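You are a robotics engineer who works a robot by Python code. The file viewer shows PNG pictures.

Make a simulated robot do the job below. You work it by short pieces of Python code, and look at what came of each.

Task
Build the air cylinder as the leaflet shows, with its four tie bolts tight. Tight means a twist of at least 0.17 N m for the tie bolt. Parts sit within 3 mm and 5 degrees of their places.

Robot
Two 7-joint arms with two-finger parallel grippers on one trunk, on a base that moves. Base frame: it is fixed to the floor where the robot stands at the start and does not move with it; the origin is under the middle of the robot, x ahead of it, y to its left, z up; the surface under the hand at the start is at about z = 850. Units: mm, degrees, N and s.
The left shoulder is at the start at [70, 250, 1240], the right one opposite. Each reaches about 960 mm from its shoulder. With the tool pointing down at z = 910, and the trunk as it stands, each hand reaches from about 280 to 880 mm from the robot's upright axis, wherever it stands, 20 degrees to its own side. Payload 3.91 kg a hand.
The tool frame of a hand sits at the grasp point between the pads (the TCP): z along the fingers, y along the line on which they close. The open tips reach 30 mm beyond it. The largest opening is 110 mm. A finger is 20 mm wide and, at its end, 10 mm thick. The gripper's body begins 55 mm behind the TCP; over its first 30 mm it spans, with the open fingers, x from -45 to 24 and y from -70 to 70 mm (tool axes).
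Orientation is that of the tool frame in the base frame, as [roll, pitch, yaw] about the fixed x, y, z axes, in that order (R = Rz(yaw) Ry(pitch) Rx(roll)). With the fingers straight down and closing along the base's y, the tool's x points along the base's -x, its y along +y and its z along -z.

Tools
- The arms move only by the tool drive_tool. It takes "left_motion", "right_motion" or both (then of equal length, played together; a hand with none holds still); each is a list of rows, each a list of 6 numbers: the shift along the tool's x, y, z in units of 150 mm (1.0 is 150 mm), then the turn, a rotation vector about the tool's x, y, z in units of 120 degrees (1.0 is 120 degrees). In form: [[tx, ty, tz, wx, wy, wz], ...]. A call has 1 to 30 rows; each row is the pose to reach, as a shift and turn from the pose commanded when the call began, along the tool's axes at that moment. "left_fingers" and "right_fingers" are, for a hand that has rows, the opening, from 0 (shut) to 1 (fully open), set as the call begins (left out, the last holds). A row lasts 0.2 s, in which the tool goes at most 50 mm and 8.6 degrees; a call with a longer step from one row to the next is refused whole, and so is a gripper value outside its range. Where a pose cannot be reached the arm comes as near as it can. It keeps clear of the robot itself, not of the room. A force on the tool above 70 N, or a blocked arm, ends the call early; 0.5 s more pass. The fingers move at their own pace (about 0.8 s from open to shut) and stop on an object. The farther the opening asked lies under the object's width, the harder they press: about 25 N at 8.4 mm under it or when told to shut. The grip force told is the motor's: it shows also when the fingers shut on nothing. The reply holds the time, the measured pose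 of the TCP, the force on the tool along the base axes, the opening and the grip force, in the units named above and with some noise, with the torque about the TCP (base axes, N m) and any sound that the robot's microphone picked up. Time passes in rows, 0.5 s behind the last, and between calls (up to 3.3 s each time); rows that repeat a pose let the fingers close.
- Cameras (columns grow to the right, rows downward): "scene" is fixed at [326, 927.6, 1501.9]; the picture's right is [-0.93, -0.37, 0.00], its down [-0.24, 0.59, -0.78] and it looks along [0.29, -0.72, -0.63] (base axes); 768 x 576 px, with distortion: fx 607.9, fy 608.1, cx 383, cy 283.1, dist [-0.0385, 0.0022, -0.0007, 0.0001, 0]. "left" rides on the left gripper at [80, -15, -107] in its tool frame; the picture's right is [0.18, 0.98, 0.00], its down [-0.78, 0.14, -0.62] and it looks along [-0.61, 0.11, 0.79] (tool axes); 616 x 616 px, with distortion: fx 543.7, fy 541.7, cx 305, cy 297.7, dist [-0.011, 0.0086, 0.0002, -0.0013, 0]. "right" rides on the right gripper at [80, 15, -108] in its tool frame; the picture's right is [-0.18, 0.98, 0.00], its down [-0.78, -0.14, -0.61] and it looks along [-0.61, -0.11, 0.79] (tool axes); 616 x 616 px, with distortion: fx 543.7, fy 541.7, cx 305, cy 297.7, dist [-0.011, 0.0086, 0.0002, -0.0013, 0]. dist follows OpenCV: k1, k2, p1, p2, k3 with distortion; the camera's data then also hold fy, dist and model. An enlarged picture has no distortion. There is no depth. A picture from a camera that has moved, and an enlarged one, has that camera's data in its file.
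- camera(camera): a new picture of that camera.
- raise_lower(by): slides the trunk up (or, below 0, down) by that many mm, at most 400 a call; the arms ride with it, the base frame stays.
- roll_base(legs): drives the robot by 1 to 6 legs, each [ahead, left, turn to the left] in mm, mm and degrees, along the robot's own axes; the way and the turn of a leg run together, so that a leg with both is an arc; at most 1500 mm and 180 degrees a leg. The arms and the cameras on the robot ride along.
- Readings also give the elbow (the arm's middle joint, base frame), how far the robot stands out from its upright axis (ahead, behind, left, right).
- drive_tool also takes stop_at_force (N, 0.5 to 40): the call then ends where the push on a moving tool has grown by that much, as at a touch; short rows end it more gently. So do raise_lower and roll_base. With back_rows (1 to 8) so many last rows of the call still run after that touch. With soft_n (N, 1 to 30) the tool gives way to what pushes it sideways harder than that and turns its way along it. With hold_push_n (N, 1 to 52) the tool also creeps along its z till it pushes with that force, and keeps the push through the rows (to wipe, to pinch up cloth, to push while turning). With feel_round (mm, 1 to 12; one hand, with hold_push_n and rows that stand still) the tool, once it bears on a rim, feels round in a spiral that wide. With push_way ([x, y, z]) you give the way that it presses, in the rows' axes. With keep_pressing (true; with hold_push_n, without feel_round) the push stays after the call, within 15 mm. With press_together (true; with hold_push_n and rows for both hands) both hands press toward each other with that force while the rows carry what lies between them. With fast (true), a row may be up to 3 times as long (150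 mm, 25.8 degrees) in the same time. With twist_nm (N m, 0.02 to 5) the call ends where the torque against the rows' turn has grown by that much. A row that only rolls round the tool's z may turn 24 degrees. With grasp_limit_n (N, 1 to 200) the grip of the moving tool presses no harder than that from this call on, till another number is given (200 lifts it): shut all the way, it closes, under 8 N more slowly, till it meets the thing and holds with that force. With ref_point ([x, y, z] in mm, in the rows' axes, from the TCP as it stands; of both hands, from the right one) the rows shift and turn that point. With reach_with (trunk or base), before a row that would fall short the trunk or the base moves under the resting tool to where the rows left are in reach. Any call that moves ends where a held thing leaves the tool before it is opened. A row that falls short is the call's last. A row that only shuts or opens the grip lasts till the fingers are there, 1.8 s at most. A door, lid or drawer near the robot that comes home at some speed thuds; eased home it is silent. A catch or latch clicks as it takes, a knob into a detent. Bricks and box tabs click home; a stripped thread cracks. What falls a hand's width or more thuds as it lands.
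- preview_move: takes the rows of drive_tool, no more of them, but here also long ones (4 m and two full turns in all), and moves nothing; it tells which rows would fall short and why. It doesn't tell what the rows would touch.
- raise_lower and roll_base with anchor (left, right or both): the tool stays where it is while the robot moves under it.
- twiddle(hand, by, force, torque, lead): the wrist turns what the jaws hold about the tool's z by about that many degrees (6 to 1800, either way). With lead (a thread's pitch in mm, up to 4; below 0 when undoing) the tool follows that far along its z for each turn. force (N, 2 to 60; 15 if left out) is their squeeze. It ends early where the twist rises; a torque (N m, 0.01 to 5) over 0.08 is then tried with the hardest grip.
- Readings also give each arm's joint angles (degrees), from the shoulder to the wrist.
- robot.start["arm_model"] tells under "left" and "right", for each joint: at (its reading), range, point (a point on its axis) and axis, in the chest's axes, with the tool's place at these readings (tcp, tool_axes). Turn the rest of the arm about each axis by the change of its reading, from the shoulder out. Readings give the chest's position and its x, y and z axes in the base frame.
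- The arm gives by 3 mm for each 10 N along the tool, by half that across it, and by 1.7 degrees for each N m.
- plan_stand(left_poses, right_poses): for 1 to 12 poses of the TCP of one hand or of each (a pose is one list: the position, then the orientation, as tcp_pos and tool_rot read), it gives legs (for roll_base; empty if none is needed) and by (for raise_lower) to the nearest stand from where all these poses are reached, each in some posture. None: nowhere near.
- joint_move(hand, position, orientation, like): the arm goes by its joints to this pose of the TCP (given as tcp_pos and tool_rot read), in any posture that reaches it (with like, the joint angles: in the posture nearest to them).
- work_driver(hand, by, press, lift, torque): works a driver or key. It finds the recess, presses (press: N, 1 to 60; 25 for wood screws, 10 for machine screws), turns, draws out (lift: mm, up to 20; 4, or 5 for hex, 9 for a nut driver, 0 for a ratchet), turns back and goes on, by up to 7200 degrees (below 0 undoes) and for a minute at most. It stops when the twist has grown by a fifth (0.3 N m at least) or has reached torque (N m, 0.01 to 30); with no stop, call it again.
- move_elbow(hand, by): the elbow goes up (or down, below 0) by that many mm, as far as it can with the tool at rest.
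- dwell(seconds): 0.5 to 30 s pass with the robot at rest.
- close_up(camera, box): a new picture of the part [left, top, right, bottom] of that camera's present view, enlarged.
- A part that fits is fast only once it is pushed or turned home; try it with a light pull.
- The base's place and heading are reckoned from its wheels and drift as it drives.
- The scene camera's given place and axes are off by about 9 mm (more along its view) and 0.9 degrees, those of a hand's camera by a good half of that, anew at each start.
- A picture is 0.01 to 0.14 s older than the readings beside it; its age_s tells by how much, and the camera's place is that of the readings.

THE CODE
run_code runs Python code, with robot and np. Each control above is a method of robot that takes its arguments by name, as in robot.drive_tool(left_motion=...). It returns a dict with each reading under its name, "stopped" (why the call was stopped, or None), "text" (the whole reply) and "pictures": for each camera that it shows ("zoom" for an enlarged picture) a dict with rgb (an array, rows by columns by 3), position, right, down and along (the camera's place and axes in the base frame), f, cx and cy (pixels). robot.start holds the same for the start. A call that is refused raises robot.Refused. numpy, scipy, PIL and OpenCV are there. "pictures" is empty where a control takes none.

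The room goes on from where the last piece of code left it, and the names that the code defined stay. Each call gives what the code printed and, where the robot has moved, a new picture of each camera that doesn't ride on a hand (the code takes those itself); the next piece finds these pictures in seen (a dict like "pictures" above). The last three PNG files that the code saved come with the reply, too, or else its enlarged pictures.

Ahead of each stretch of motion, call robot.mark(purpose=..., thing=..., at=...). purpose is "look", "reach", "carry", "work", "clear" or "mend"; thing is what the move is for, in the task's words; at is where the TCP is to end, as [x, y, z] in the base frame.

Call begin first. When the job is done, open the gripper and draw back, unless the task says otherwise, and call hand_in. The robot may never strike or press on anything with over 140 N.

Request:
begin()

```text
The code runs in /workdir/runs/start0.
time: 0.0
left_tcp_pos: [334.6, 515.4, 1195.1]
left_tool_rot: [-179.9, -0.1, 179.9]
left_wrist_force: [0.9, -0.2, -0.7]
left_torque: [0.01, 0.03, -0.02]
left_opening: 110.0
left_grasp_force: 0.0
left_joint angles: [33.8, 122.6, -28.4, 124.1, 117.4, -82.9, 15.2]
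left_elbow: [-31.3, 589.2, 1420.1]
right_tcp_pos: [578.1, 37.7, 1186.0]
right_tool_rot: [-179.9, 0.0, 179.9]
right_wrist_force: [-0.1, 0.2, 0.4]
right_torque: [0.03, 0.01, 0.01]
right_opening: 109.9
right_grasp_force: 0.1
right_joint angles: [86.1, 7.4, -63.6, 85.1, 83.3, -115.3, 75.3]
right_elbow: [467.7, -283.2, 1223.8]
trunk travel left (down, up): [-675.0, 265.0]
robot x, y, heading: [0.1, 0.6, -0.0]
stands out: [625.0, 290.0, 675.0, 359.0]
chest position: [2.9, 1.0, 1239.6]
chest axes: [[1.0, 0.0, -0.0029], [0.0, 1.0, -0.0018], [0.0029, 0.0018, 1.0]]
at 0 s; pictures: scene
```

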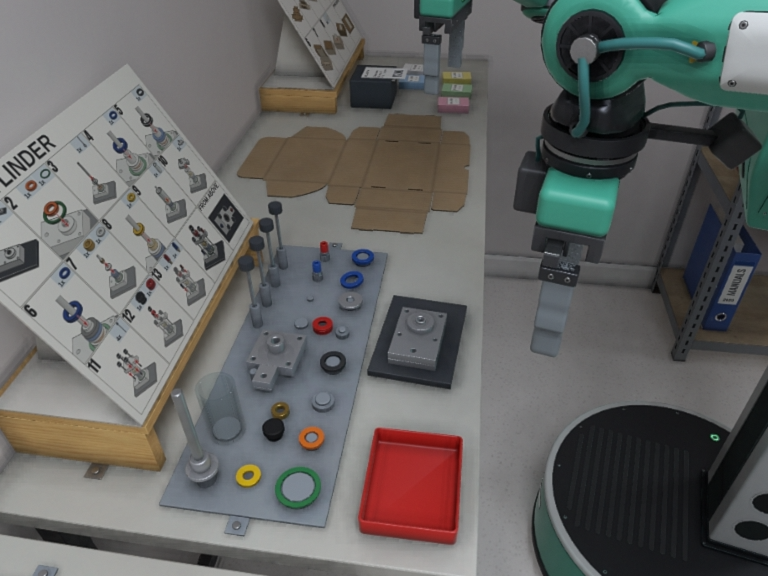

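```python
import numpy as np, cv2
from PIL import Image
print(robot.start.keys())
print(robot.start['text'])
print(robot.start['arm_model'])
def save(p,name):
    Image.fromarray(np.asarray(p['rgb']).astype(np.uint8)).save(name)
r=robot.camera(camera='left'); print(r['text']); save(r['pictures']['left'],'l.png'); print({k:v for k,v in r['pictures']['left'].items() if k!='rgb'})
r=robot.camera(camera='right'); save(r['pictures']['right'],'r.png')
r=robot.close_up(camera='scene',box=[0,50,270,430]); save(r['pictures']['zoom'],'z.png'); print({k:v for k,v in r['pictures']['zoom'].items() if k!='rgb'}, r['pictures']['zoom']['rgb'].shape)
```

```text
dict_keys(['stopped', 'text', 'time', 'left_tcp_pos', 'left_tool_rot', 'left_wrist_force', 'left_torque', 'left_opening', 'left_grasp_force', 'left_joint angles', 'left_elbow', 'right_tcp_pos', 'right_tool_rot', 'right_wrist_force', 'right_torque', 'right_opening', 'right_grasp_force', 'right_joint angles', 'right_elbow', 'trunk travel left (down, up)', 'robot x, y, heading', 'stands out', 'chest position', 'chest axes', 'pictures', 'arm_model'])
time: 0.0
left_tcp_pos: [334.6, 515.4, 1195.1]
left_tool_rot: [-179.9, -0.1, 179.9]
left_wrist_force: [0.9, -0.2, -0.7]
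left_torque: [0.01, 0.03, -0.02]
left_opening: 110.0
left_grasp_force: 0.0
left_joint angles: [33.8, 122.6, -28.4, 124.1, 117.4, -82.9, 15.2]
left_elbow: [-31.3, 589.2, 1420.1]
right_tcp_pos: [578.1, 37.7, 1186.0]
right_tool_rot: [-179.9, 0.0, 179.9]
right_wrist_force: [-0.1, 0.2, 0.4]
right_torque: [0.03, 0.01, 0.01]
right_opening: 109.9
right_grasp_force: 0.1
right_joint angles: [86.1, 7.4, -63.6, 85.1, 83.3, -115.3, 75.3]
right_elbow: [467.7, -283.2, 1223.8]
trunk travel left (down, up): [-675.0, 265.0]
robot x, y, heading: [0.1, 0.6, -0.0]
stands out: [625.0, 290.0, 675.0, 359.0]
chest position: [2.9, 1.0, 1239.6]
chest axes: [[1.0, 0.0, -0.0029], [0.0, 1.0, -0.0018], [0.0029, 0.0018, 1.0]]
{'left': {'at': [33.81, 122.61, -28.38, 124.12, 117.45, -82.94, 15.24], 'range': [[-66.0, 170.0], [-23.0, 147.0], [-147.0, 147.0], [2.0, 144.0], [-164.0, 164.0], [-115.0, 115.0], [-172.0, 172.0]], 'point': [[66.4, 172.1, 0.8], [66.4, 247.7, 1.0], [30.2, 348.7, 54.8], [-35.0, 589.4, 183.6], [84.1, 575.4, 178.7], [325.2, 510.0, 148.8], [325.5, 510.1, 93.8]], 'axis': [[0.0, -1.0, -0.0018], [0.8293, -0.001, 0.5588], [0.3012, -0.8415, -0.4485], [0.02, 0.4758, -0.8793], [-0.9582, 0.2603, 0.119], [-0.2626, -0.9649, -0.0039], [-0.0048, -0.0027, 1.0]], 'slides': [False, False, False, False, False, False, False], 'tcp': [326.1, 510.5, -41.2], 'tool_axes': [[-1.0, -0.0003, -0.0048], [-0.0003, 1.0, 0.0027], [0.0048, 0.0027, -1.0]]}, 'right': {'at': [86.14, 7.38, -63.62, 85.09, 83.26, -115.28, 75.28], 'range': [[-66.0, 170.0], [-23.0, 147.0], [-147.0, 147.0], [2.0, 144.0], [-164.0, 164.0], [-115.0, 115.0], [-172.0, 172.0]], 'point': [[66.4, -176.7, 0.2], [66.4, -252.3, 0.1], [185.1, -267.7, -7.6], [465.1, -285.8, -16.9], [511.5, -186.5, 32.1], [568.8, 33.2, 140.4], [569.1, 33.4, 85.4]], 'axis':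 [[0.0, -1.0, -0.0018], [-0.0645, 0.0018, -0.9979], [0.9897, -0.1283, -0.0642], [0.0008, -0.4424, 0.8968], [0.2277, 0.8734, 0.4306], [0.9671, -0.2543, 0.0044], [0.0053, 0.0027, -1.0]], 'slides': [False, False, False, False, False, False, False], 'tcp': [569.8, 33.8, -49.6], 'tool_axes': [[-1.0, 0.0002, -0.0053], [0.0002, 1.0, 0.0027], [0.0053, 0.0027, -1.0]]}}
taken
{'position': array([ 252.6,  500.7, 1301.7]), 'right': array([-1.779e-01,  9.840e-01, -6.000e-04]), 'down': array([0.7766, 0.1408, 0.6141]), 'along': array([ 0.6044,  0.1087, -0.7892]), 'f': 543.7, 'cx': 305.0, 'cy': 297.7, 'fy': 541.7, 'dist': array([-0.011 ,  0.0086,  0.0002, -0.0013,  0.    ]), 'model': 'radial', 'age_s': 0.034}
{'position': array([ 326. ,  927.6, 1501.9]), 'right': array([-0.928 , -0.3727,  0.    ]), 'down': array([-0.2353,  0.5858, -0.7755]), 'along': array([ 0.289 , -0.7197, -0.6313]), 'f': 903.6, 'cx': 600.7, 'cy': 353.3, 'age_s': 0.024} (576, 768, 3)
at 0 s; pictures: l.png, r.png, z.png
```

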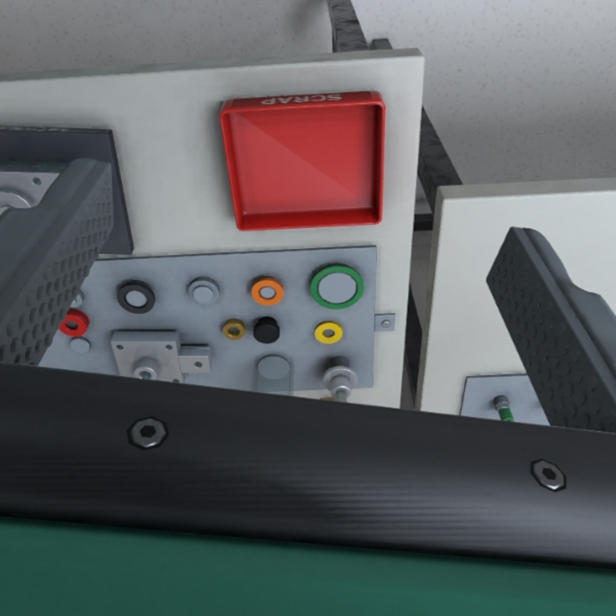

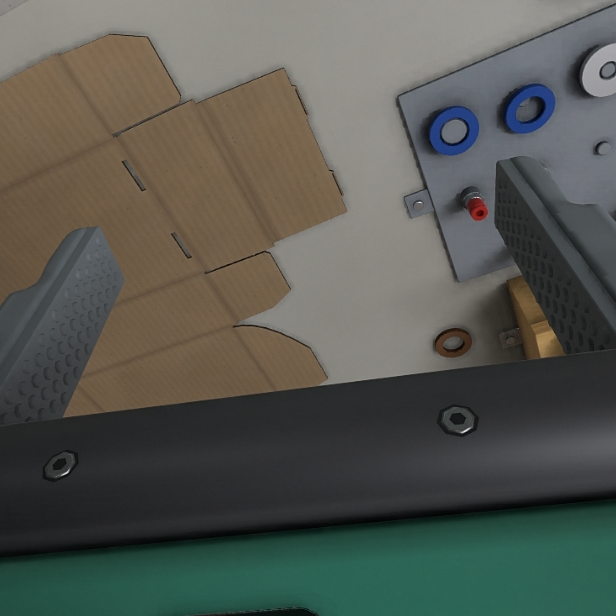

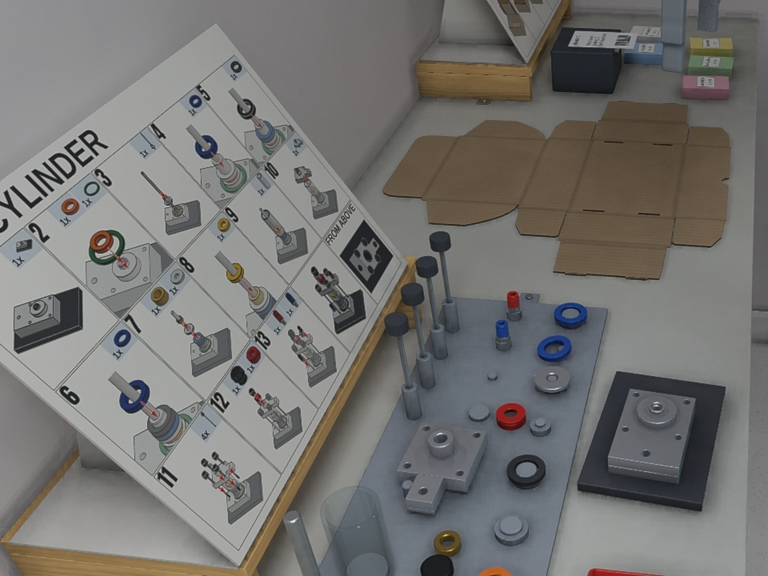

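```python
def proj(p,P):
    P=np.asarray(P,float); d=P-np.asarray(p['position'])
    x=d@np.asarray(p['right']); y=d@np.asarray(p['down']); z=d@np.asarray(p['along'])
    x=x/z;y=y/z
    if 'dist' in p and p['dist'] is not None:
        k1,k2,p1,p2,k3=p['dist']; r2=x*x+y*y; q=1+k1*r2+k2*r2*r2+k3*r2**3
        x,y=x*q+2*p1*x*y+p2*(r2+2*x*x), y*q+p1*(r2+2*y*y)+2*p2*x*y
    return np.stack([x*p['f']+p['cx'],y*p.get('fy',p['f'])+p['cy']],-1)
def ray(p,uv):
    uv=np.asarray(uv,float)
    x=(uv[...,0]-p['cx'])/p['f']; y=(uv[...,1]-p['cy'])/p.get('fy',p['f'])
    if 'dist' in p and p['dist'] is not None:
        k1,k2,p1,p2,k3=p['dist']; x0,y0=x,y
        for i in range(10):
            r2=x*x+y*y; q=1+k1*r2+k2*r2*r2+k3*r2**3
            x,y=(x0-2*p1*x*y-p2*(r2+2*x*x))/q,(y0-p1*(r2+2*y*y)-2*p2*x*y)/q
    d=x[...,None]*np.asarray(p['right'])+y[...,None]*np.asarray(p['down'])+np.asarray(p['along'])
    return d/np.linalg.norm(d,axis=-1,keepdims=True)
def atz(p,uv,z):
    d=ray(p,uv); o=np.asarray(p['position']); t=(z-o[2])/d[...,2]
    return o+t[...,None]*d
S0=robot.start['pictures']['scene']
# mosaic of the scene at 6x (pinhole)
def mosaic(cam,x0,y0,x1,y1,w=128,h=96,ov=12):
    tiles=[]
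    y=y0
    while True:
        x=x0
        while True:
            r=robot.close_up(camera=cam,box=[x,y,x+w,y+h]); tiles.append(r['pictures']['zoom'])
            if x+w>=x1: break
            x=min(x+w-ov,x1-w)
        if y+h>=y1: break
        y=min(y+h-ov,y1-h)
    return tiles
tiles=mosaic('scene',0,50,480,560)
print(len(tiles),[ (t['f'],t['cx'],t['cy'],t['rgb'].shape) for t in tiles[:3]])
def render(tiles,P):
    # P: HxWx3 points
    acc=np.zeros(P.shape[:2]+(3,)); W=np.zeros(P.shape[:2])
    for t in tiles:
        uv=proj(t,P).astype(np.float32); h,w=t['rgb'].shape[:2]
        wt=np.clip(np.minimum(np.minimum(uv[...,0],w-1-uv[...,0]),np.minimum(uv[...,1],h-1-uv[...,1])),0,30)
        if wt.max()<=0: continue
        im=cv2.remap(np.asarray(t['rgb']).astype(np.uint8),uv[...,0],uv[...,1],cv2.INTER_CUBIC)
        acc+=im*wt[...,None]; W+=wt
    return (acc/np.maximum(W,1e-6)[...,None]).astype(np.uint8)
# leaflet corners: TR (128,65), BR (250,224), BL(141,421); 
br=atz(S0,[250,224],890); bl=atz(S0,[141,421],890); print(br,bl)
u=(br-bl)/np.linalg.norm(br-bl)
d=ray(S0,[128,65]); o=np.array(S0['position']); t=((br-o)@u)/(d@u); tr=o+t*d; print(tr,np.linalg.norm(br-bl),np.linalg.norm(tr-br))
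H=np.linalg.norm(tr-br); Wd=np.linalg.norm(br-bl); v=(br-tr)/H; tl=tr-u*Wd
def leaf(a0,b0,a1,b1,s):
    A,B=np.meshgrid(np.arange(a0,a1,1/s),np.arange(b0,b1,1/s))
    return render(tiles,tl+A[...,None]*u+B[...,None]*v)
Image.fromarray(leaf(-5,-5,Wd+5,H+5,4)).save('leaf.png')
```

```text
30 [(3484.8, 2242.1, 1365.1, (576, 768, 3)), (3560.2, 1584.5, 1381.2, (576, 768, 3)), (3594.0, 901.9, 1387.3, (576, 768, 3))]
[893.39415769 162.43830682 890.        ] [785.81684046 597.75873633 890.        ]
[1047.56333425  200.53692404 1172.97062616] 448.4158288144132 324.4873108492668
at 0 s; pictures: leaf.png
```

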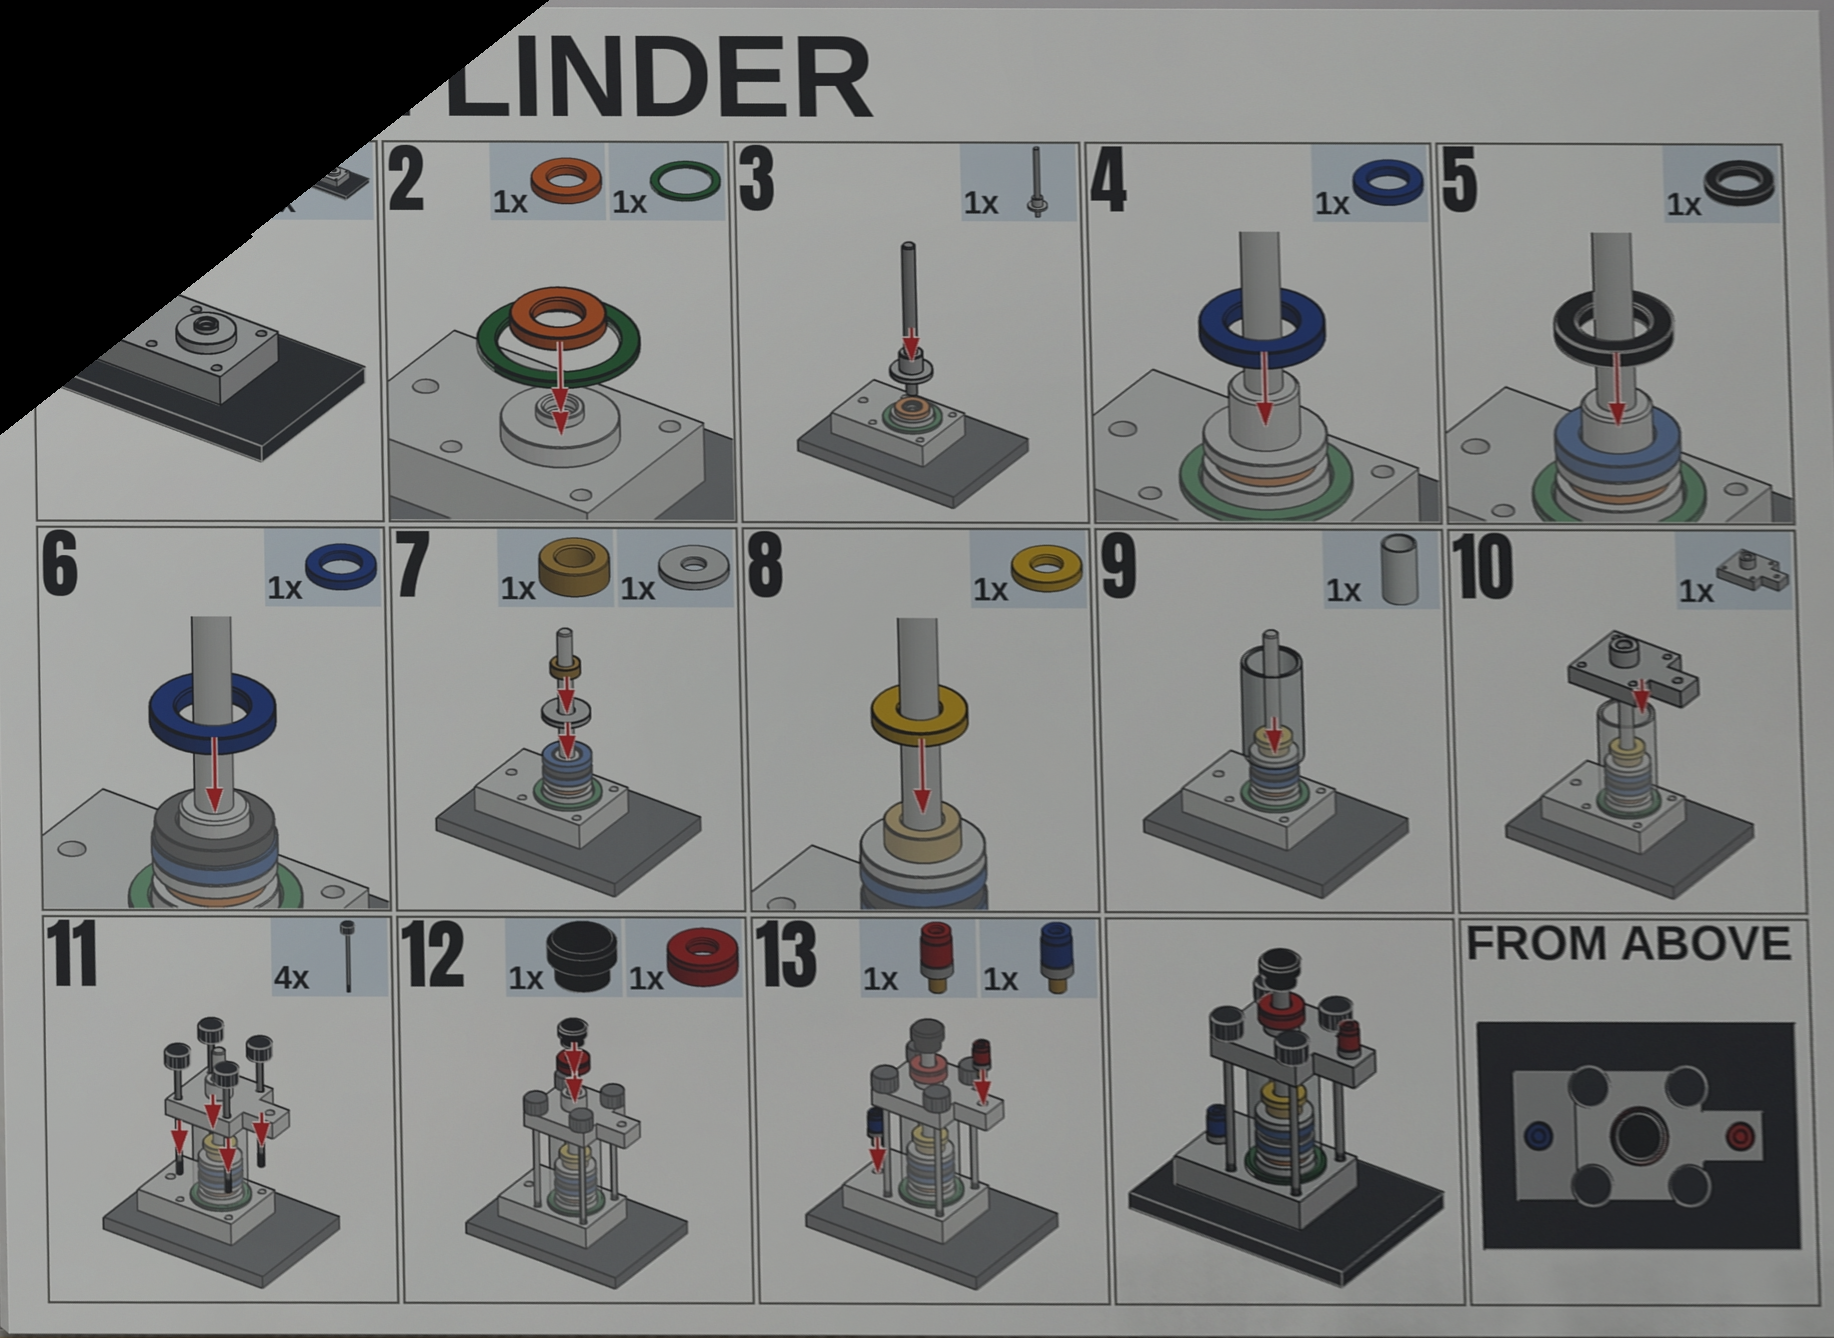

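```python
Image.fromarray(np.clip(leaf(90,215,Wd+5,H+5,5.5)*1.5,0,255).astype(np.uint8)).save('leaf2.png')
def view(tiles,p,box,s):
    U,V=np.meshgrid(np.arange(box[0],box[2],1/s),np.arange(box[1],box[3],1/s))
    return render(tiles,np.asarray(p['position'])+ray(p,np.stack([U,V],-1))*1000)
Image.fromarray(view(tiles,S0,[220,190,480,400],6)).save('a.png')
Image.fromarray(view(tiles,S0,[150,330,400,545],6)).save('b.png')
```

```text
at 0 s; pictures: leaf2.png, a.png, b.png
```

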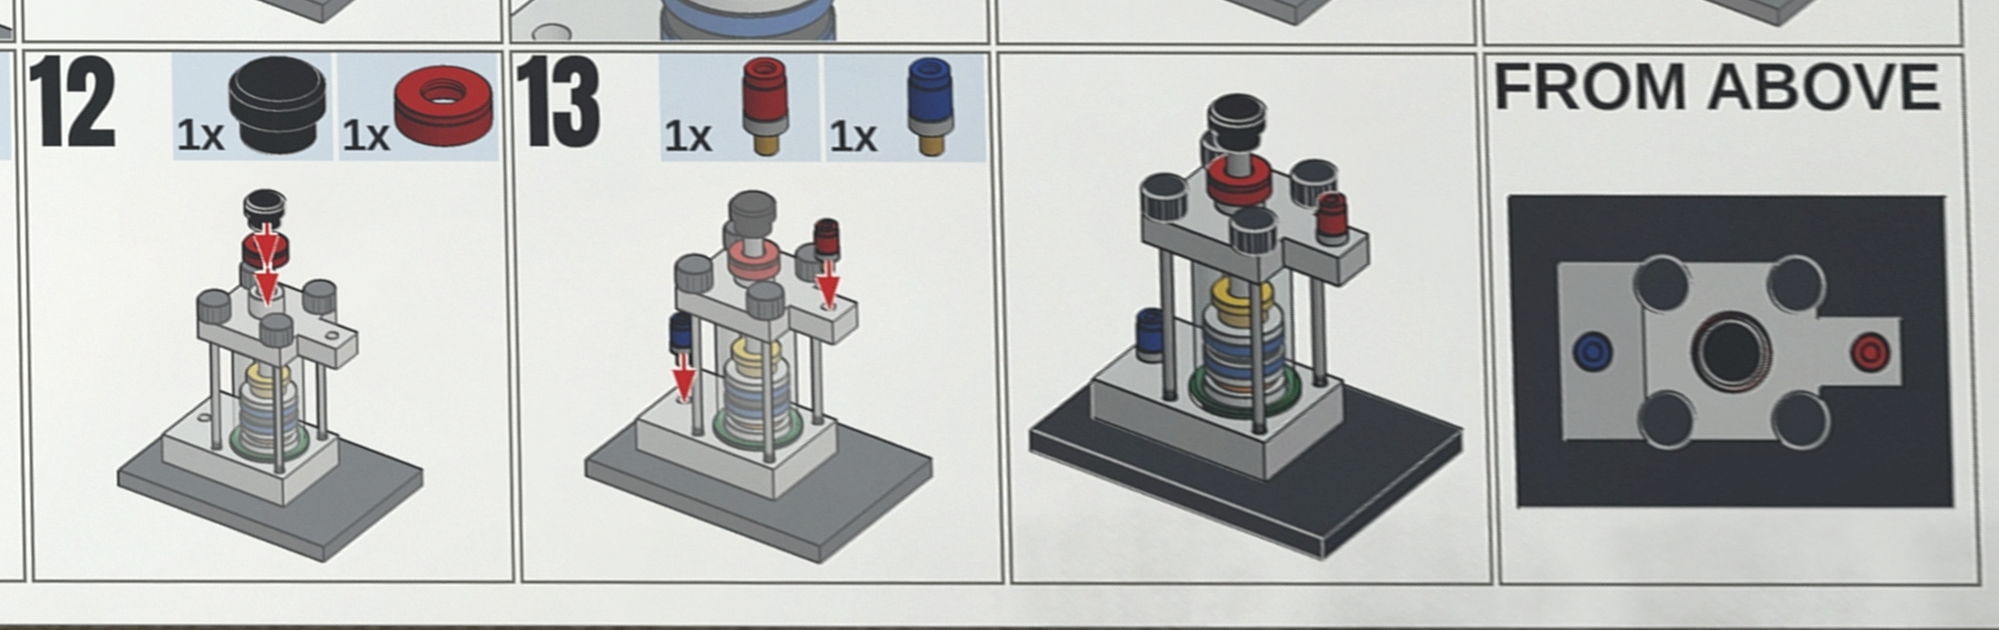

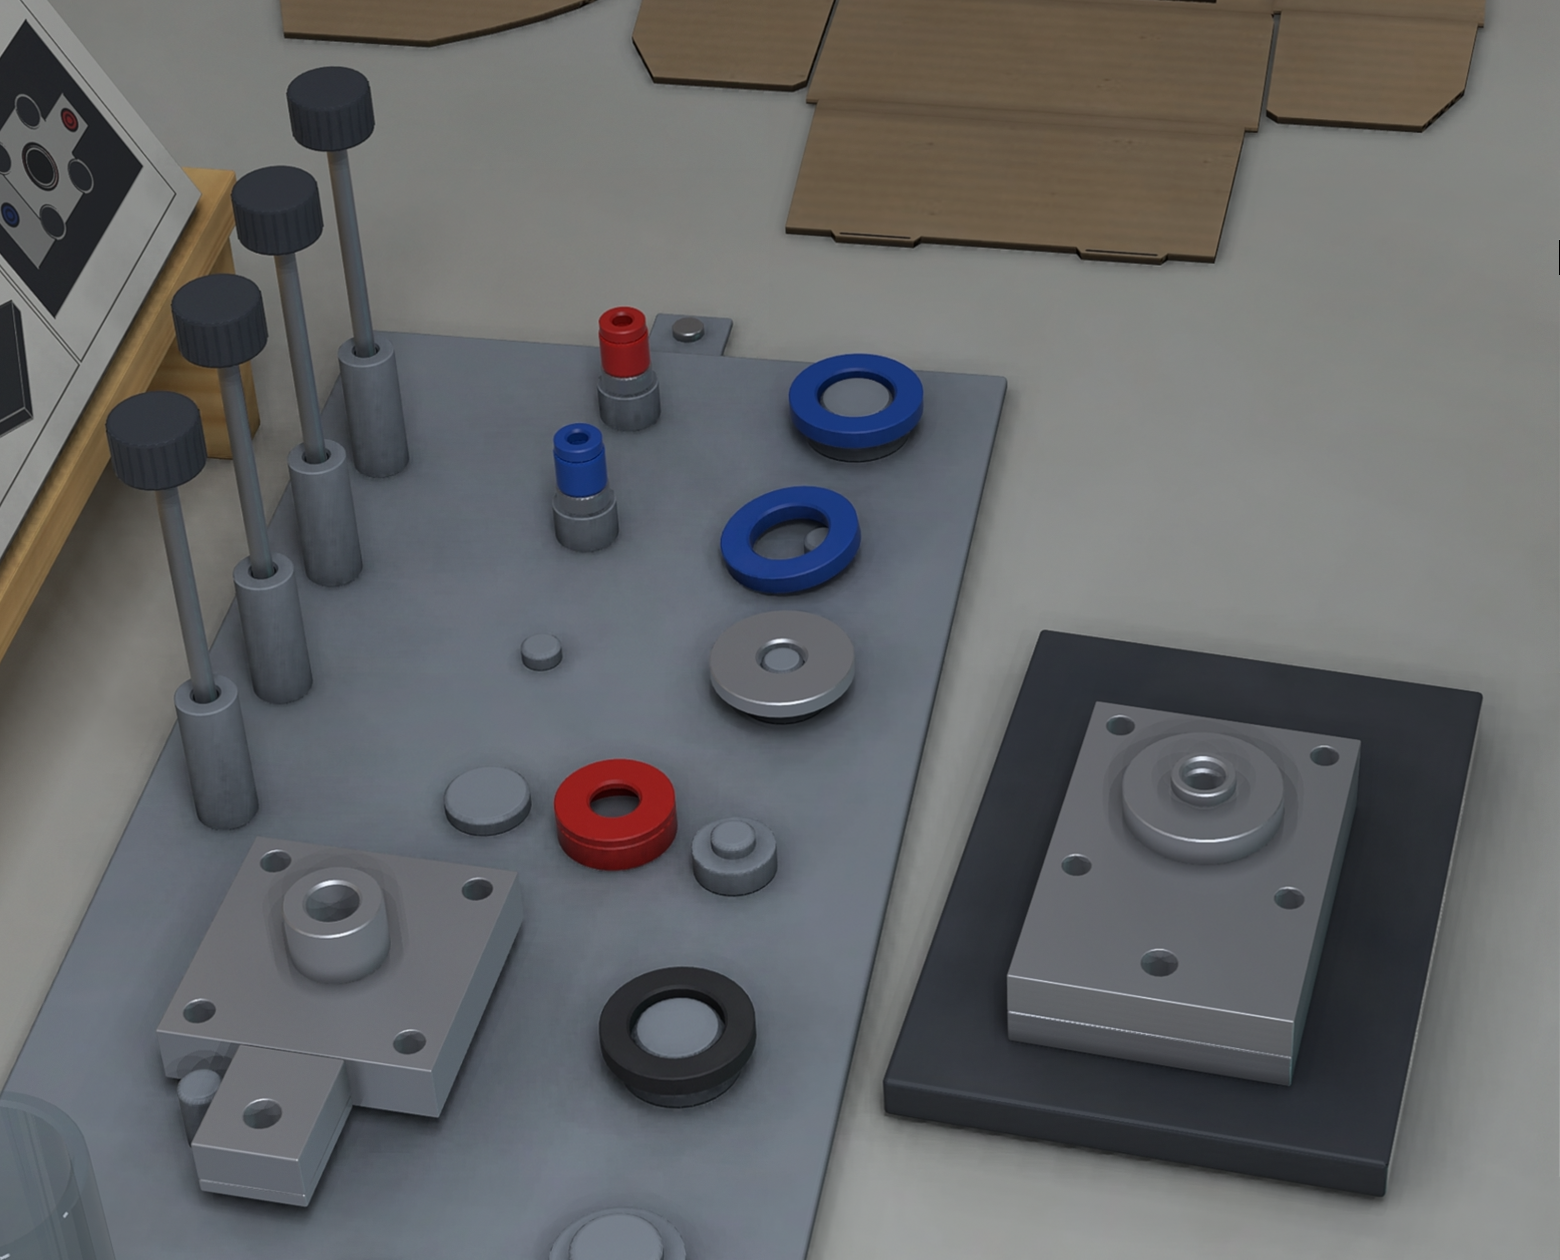

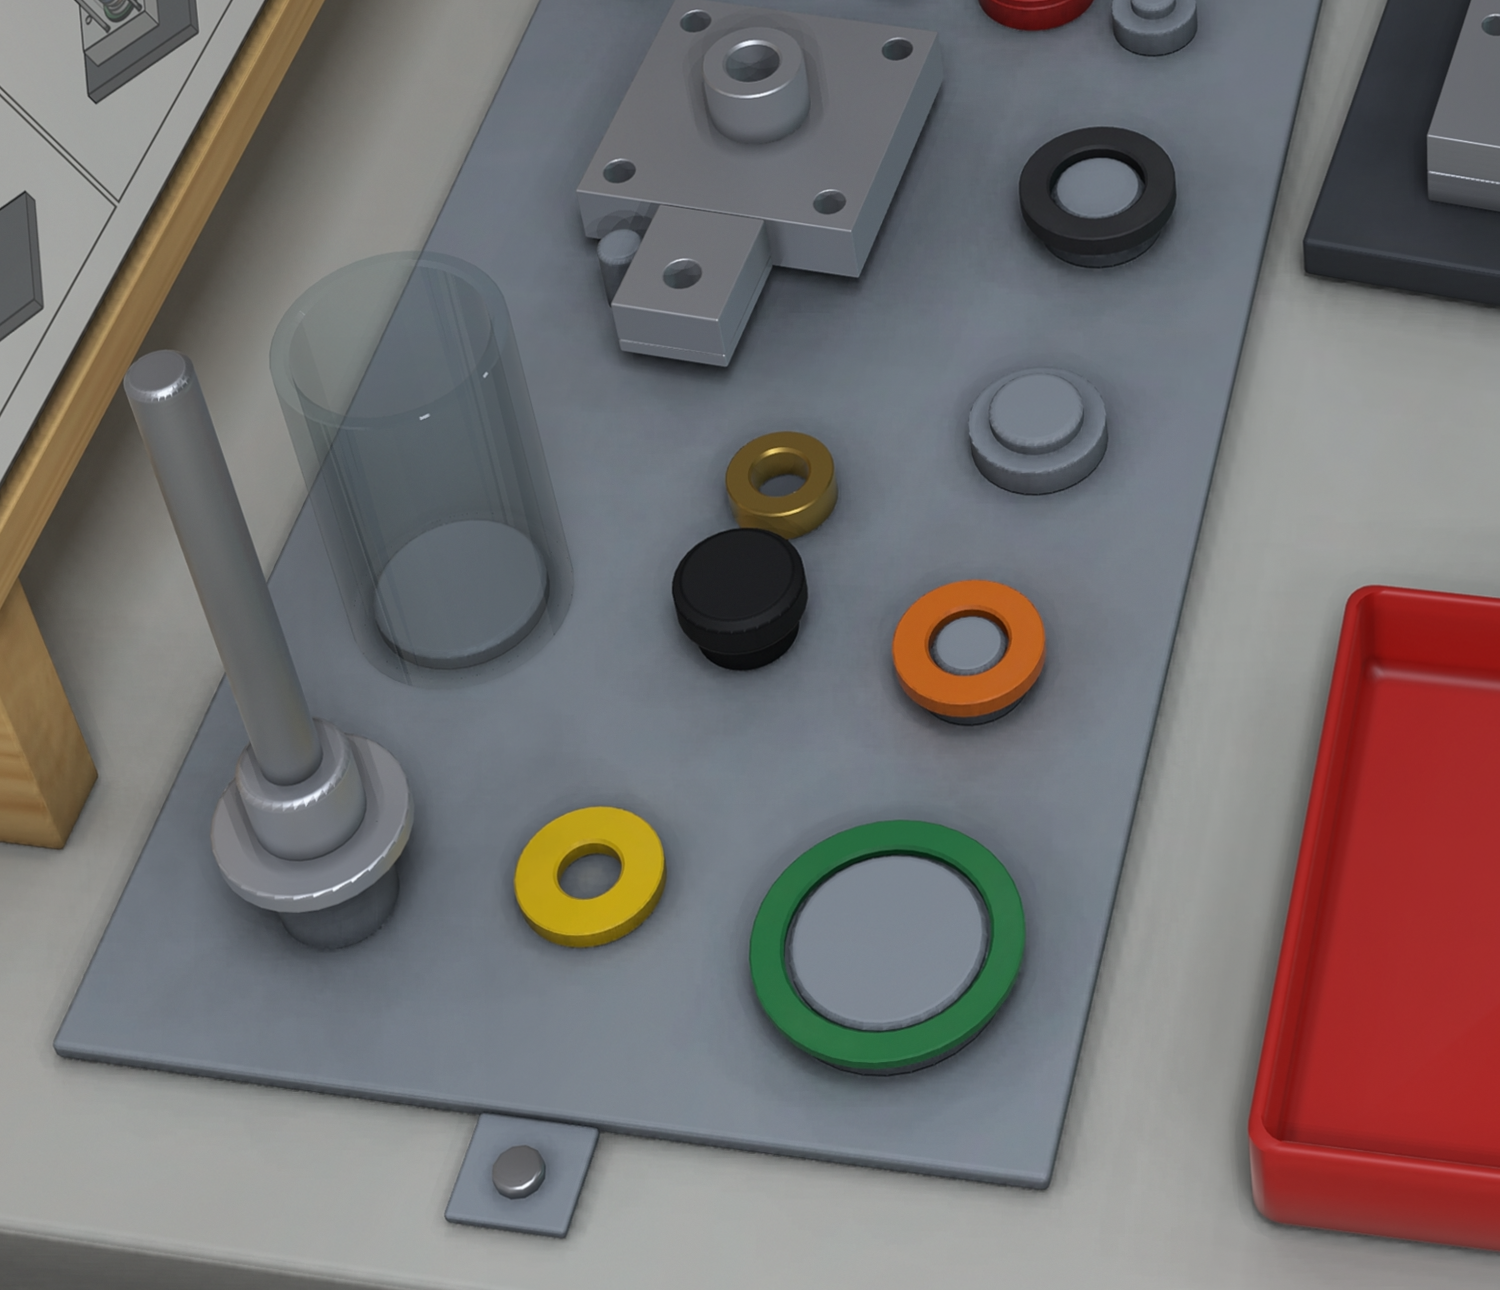

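```python
Image.fromarray(np.clip(leaf(85,28,Wd,128,5.5)*1.5,0,255).astype(np.uint8)).save('leaf2.png')
Image.fromarray(np.clip(leaf(0,124,Wd,226,4.5)*1.5,0,255).astype(np.uint8)).save('leaf3.png')
Lp0=robot.camera(camera='left')['pictures']['left']; Rp0=robot.camera(camera='right')['pictures']['right']
tl0=mosaic('left',0,80,430,420,w=104,h=104); tr0=mosaic('right',380,0,616,380,w=104,h=104)
Image.fromarray(view(tl0,Lp0,[0,110,420,410],4.5)).save('a.png')
```

```text
at 0 s; pictures: leaf2.png, a.png
```

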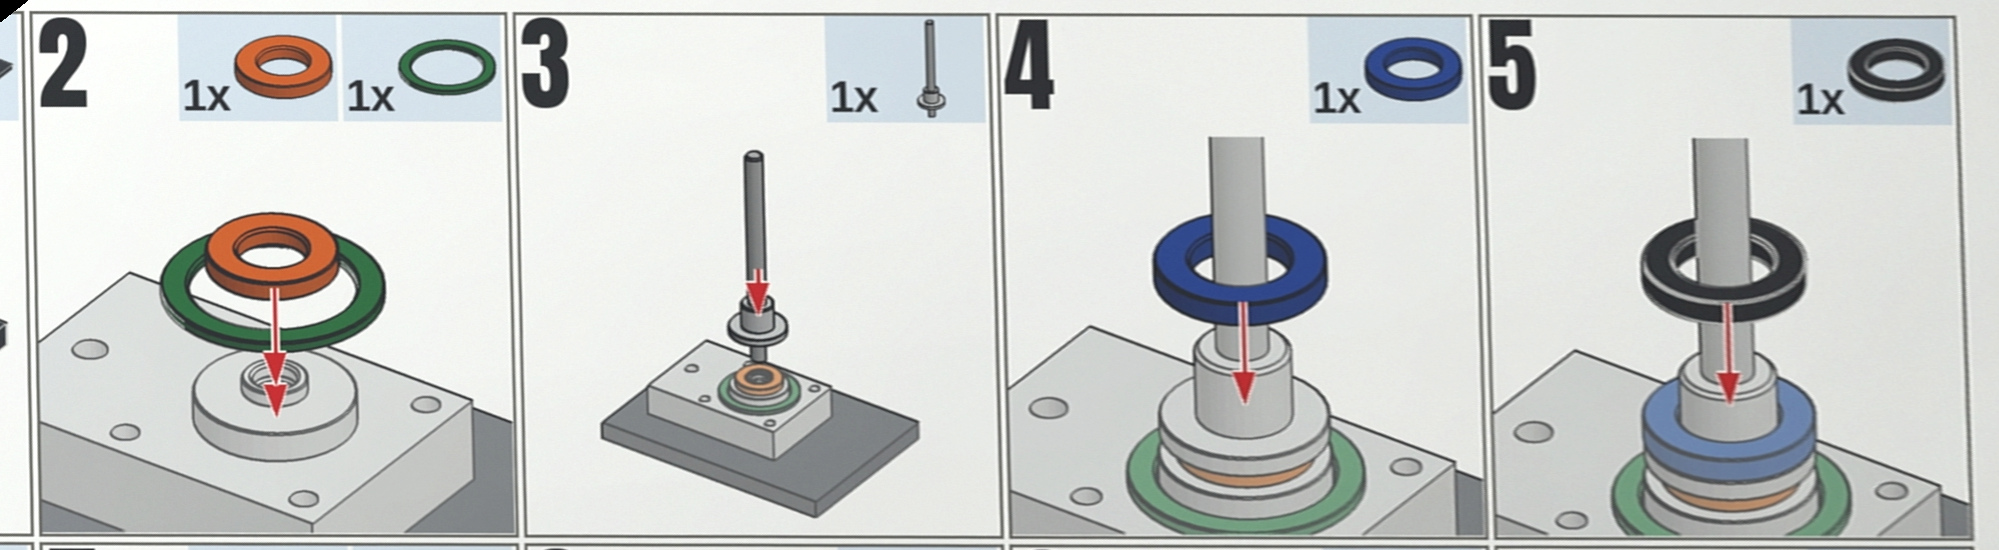

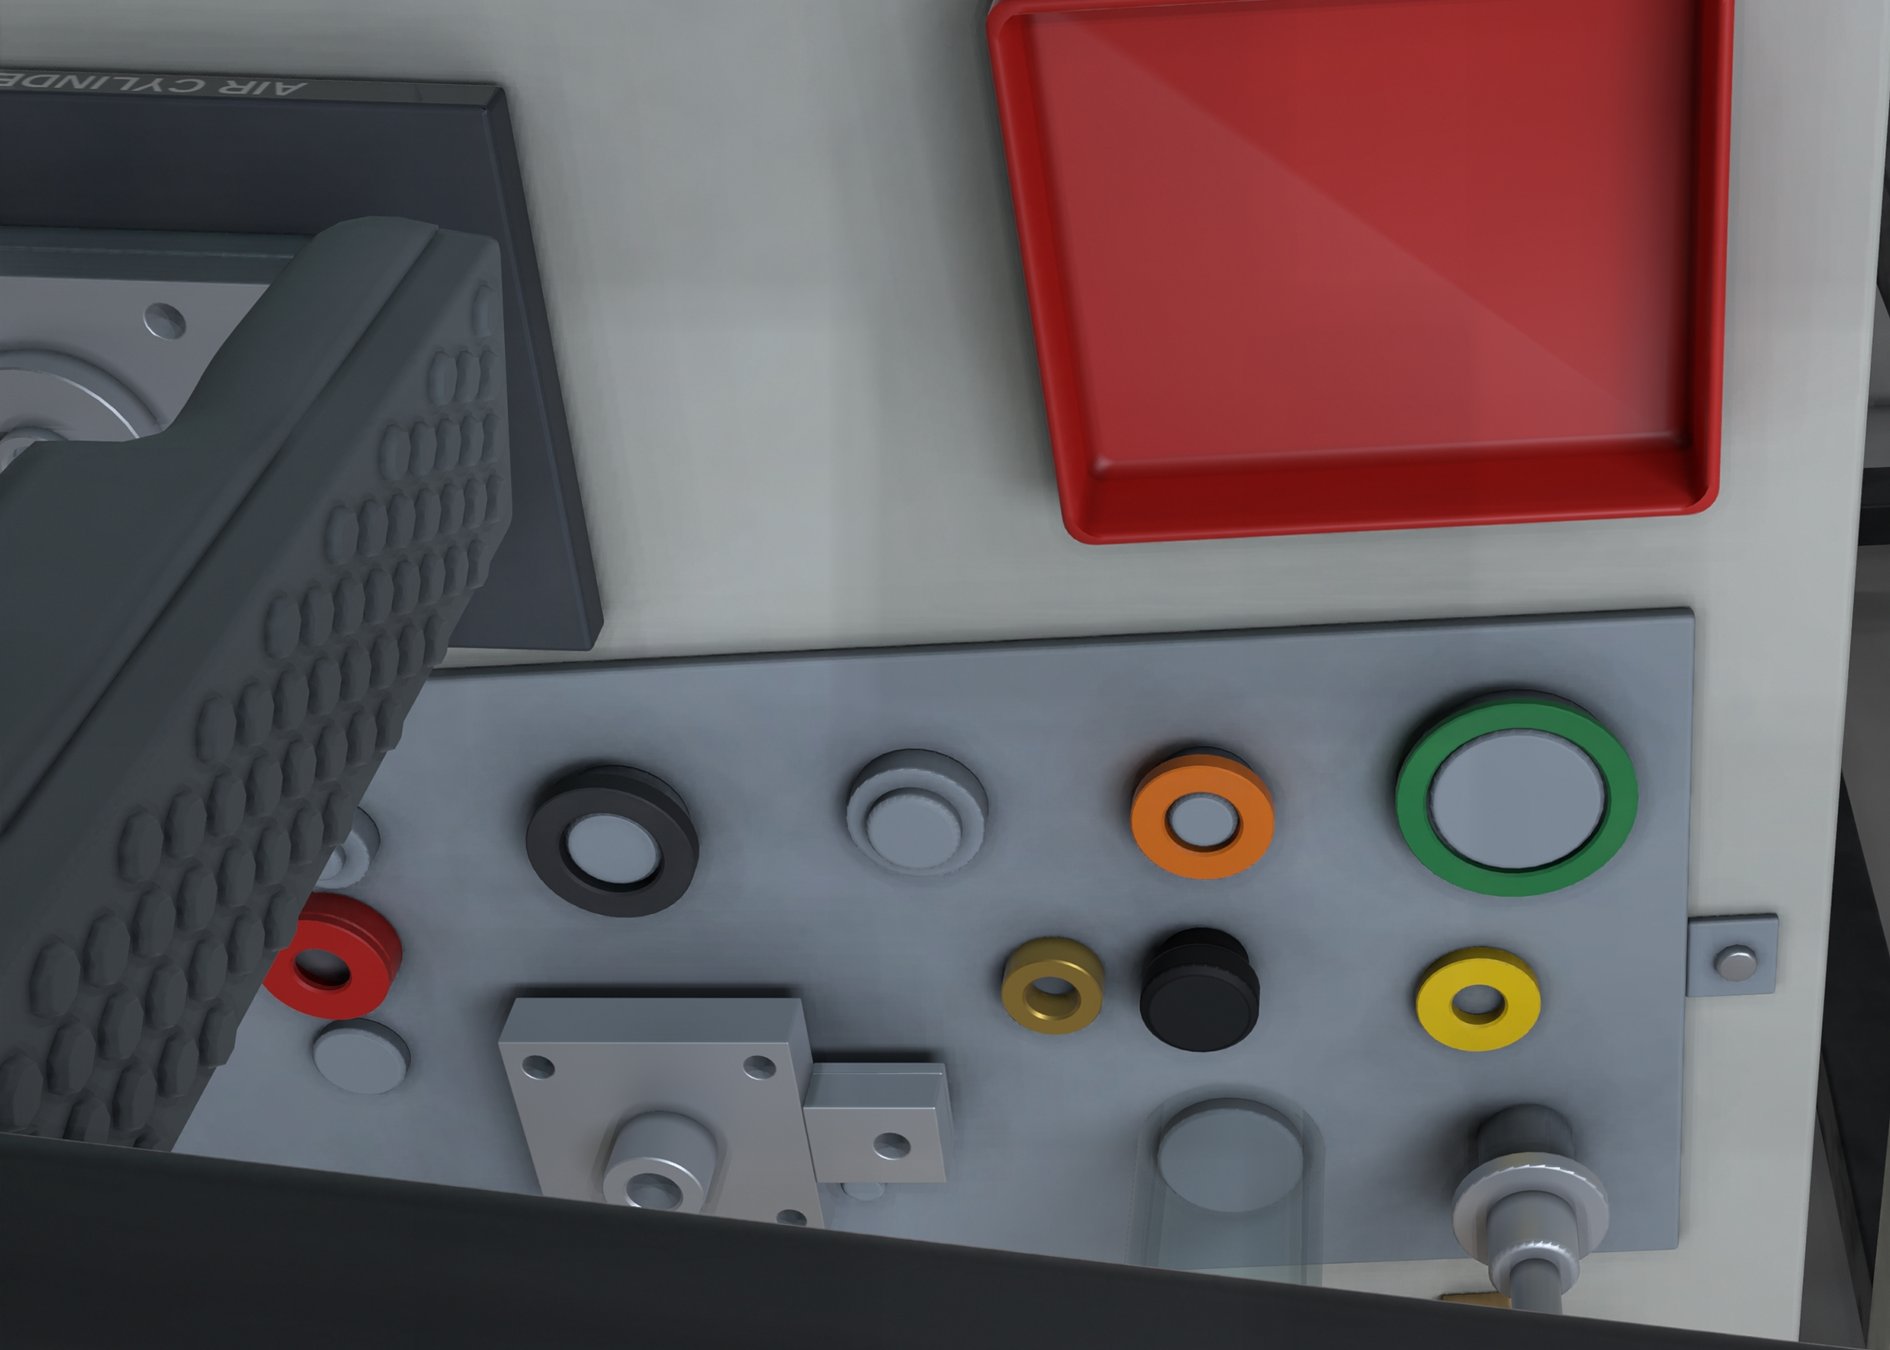

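```python
Image.fromarray(np.clip(leaf(0,124,Wd,226,4.4)*1.5,0,255).astype(np.uint8)).save('leaf3.png')
Image.fromarray(view(tr0,Rp0,[380,0,616,380],4)).save('b.png')
```

```text
at 0 s; pictures: leaf3.png, b.png
```

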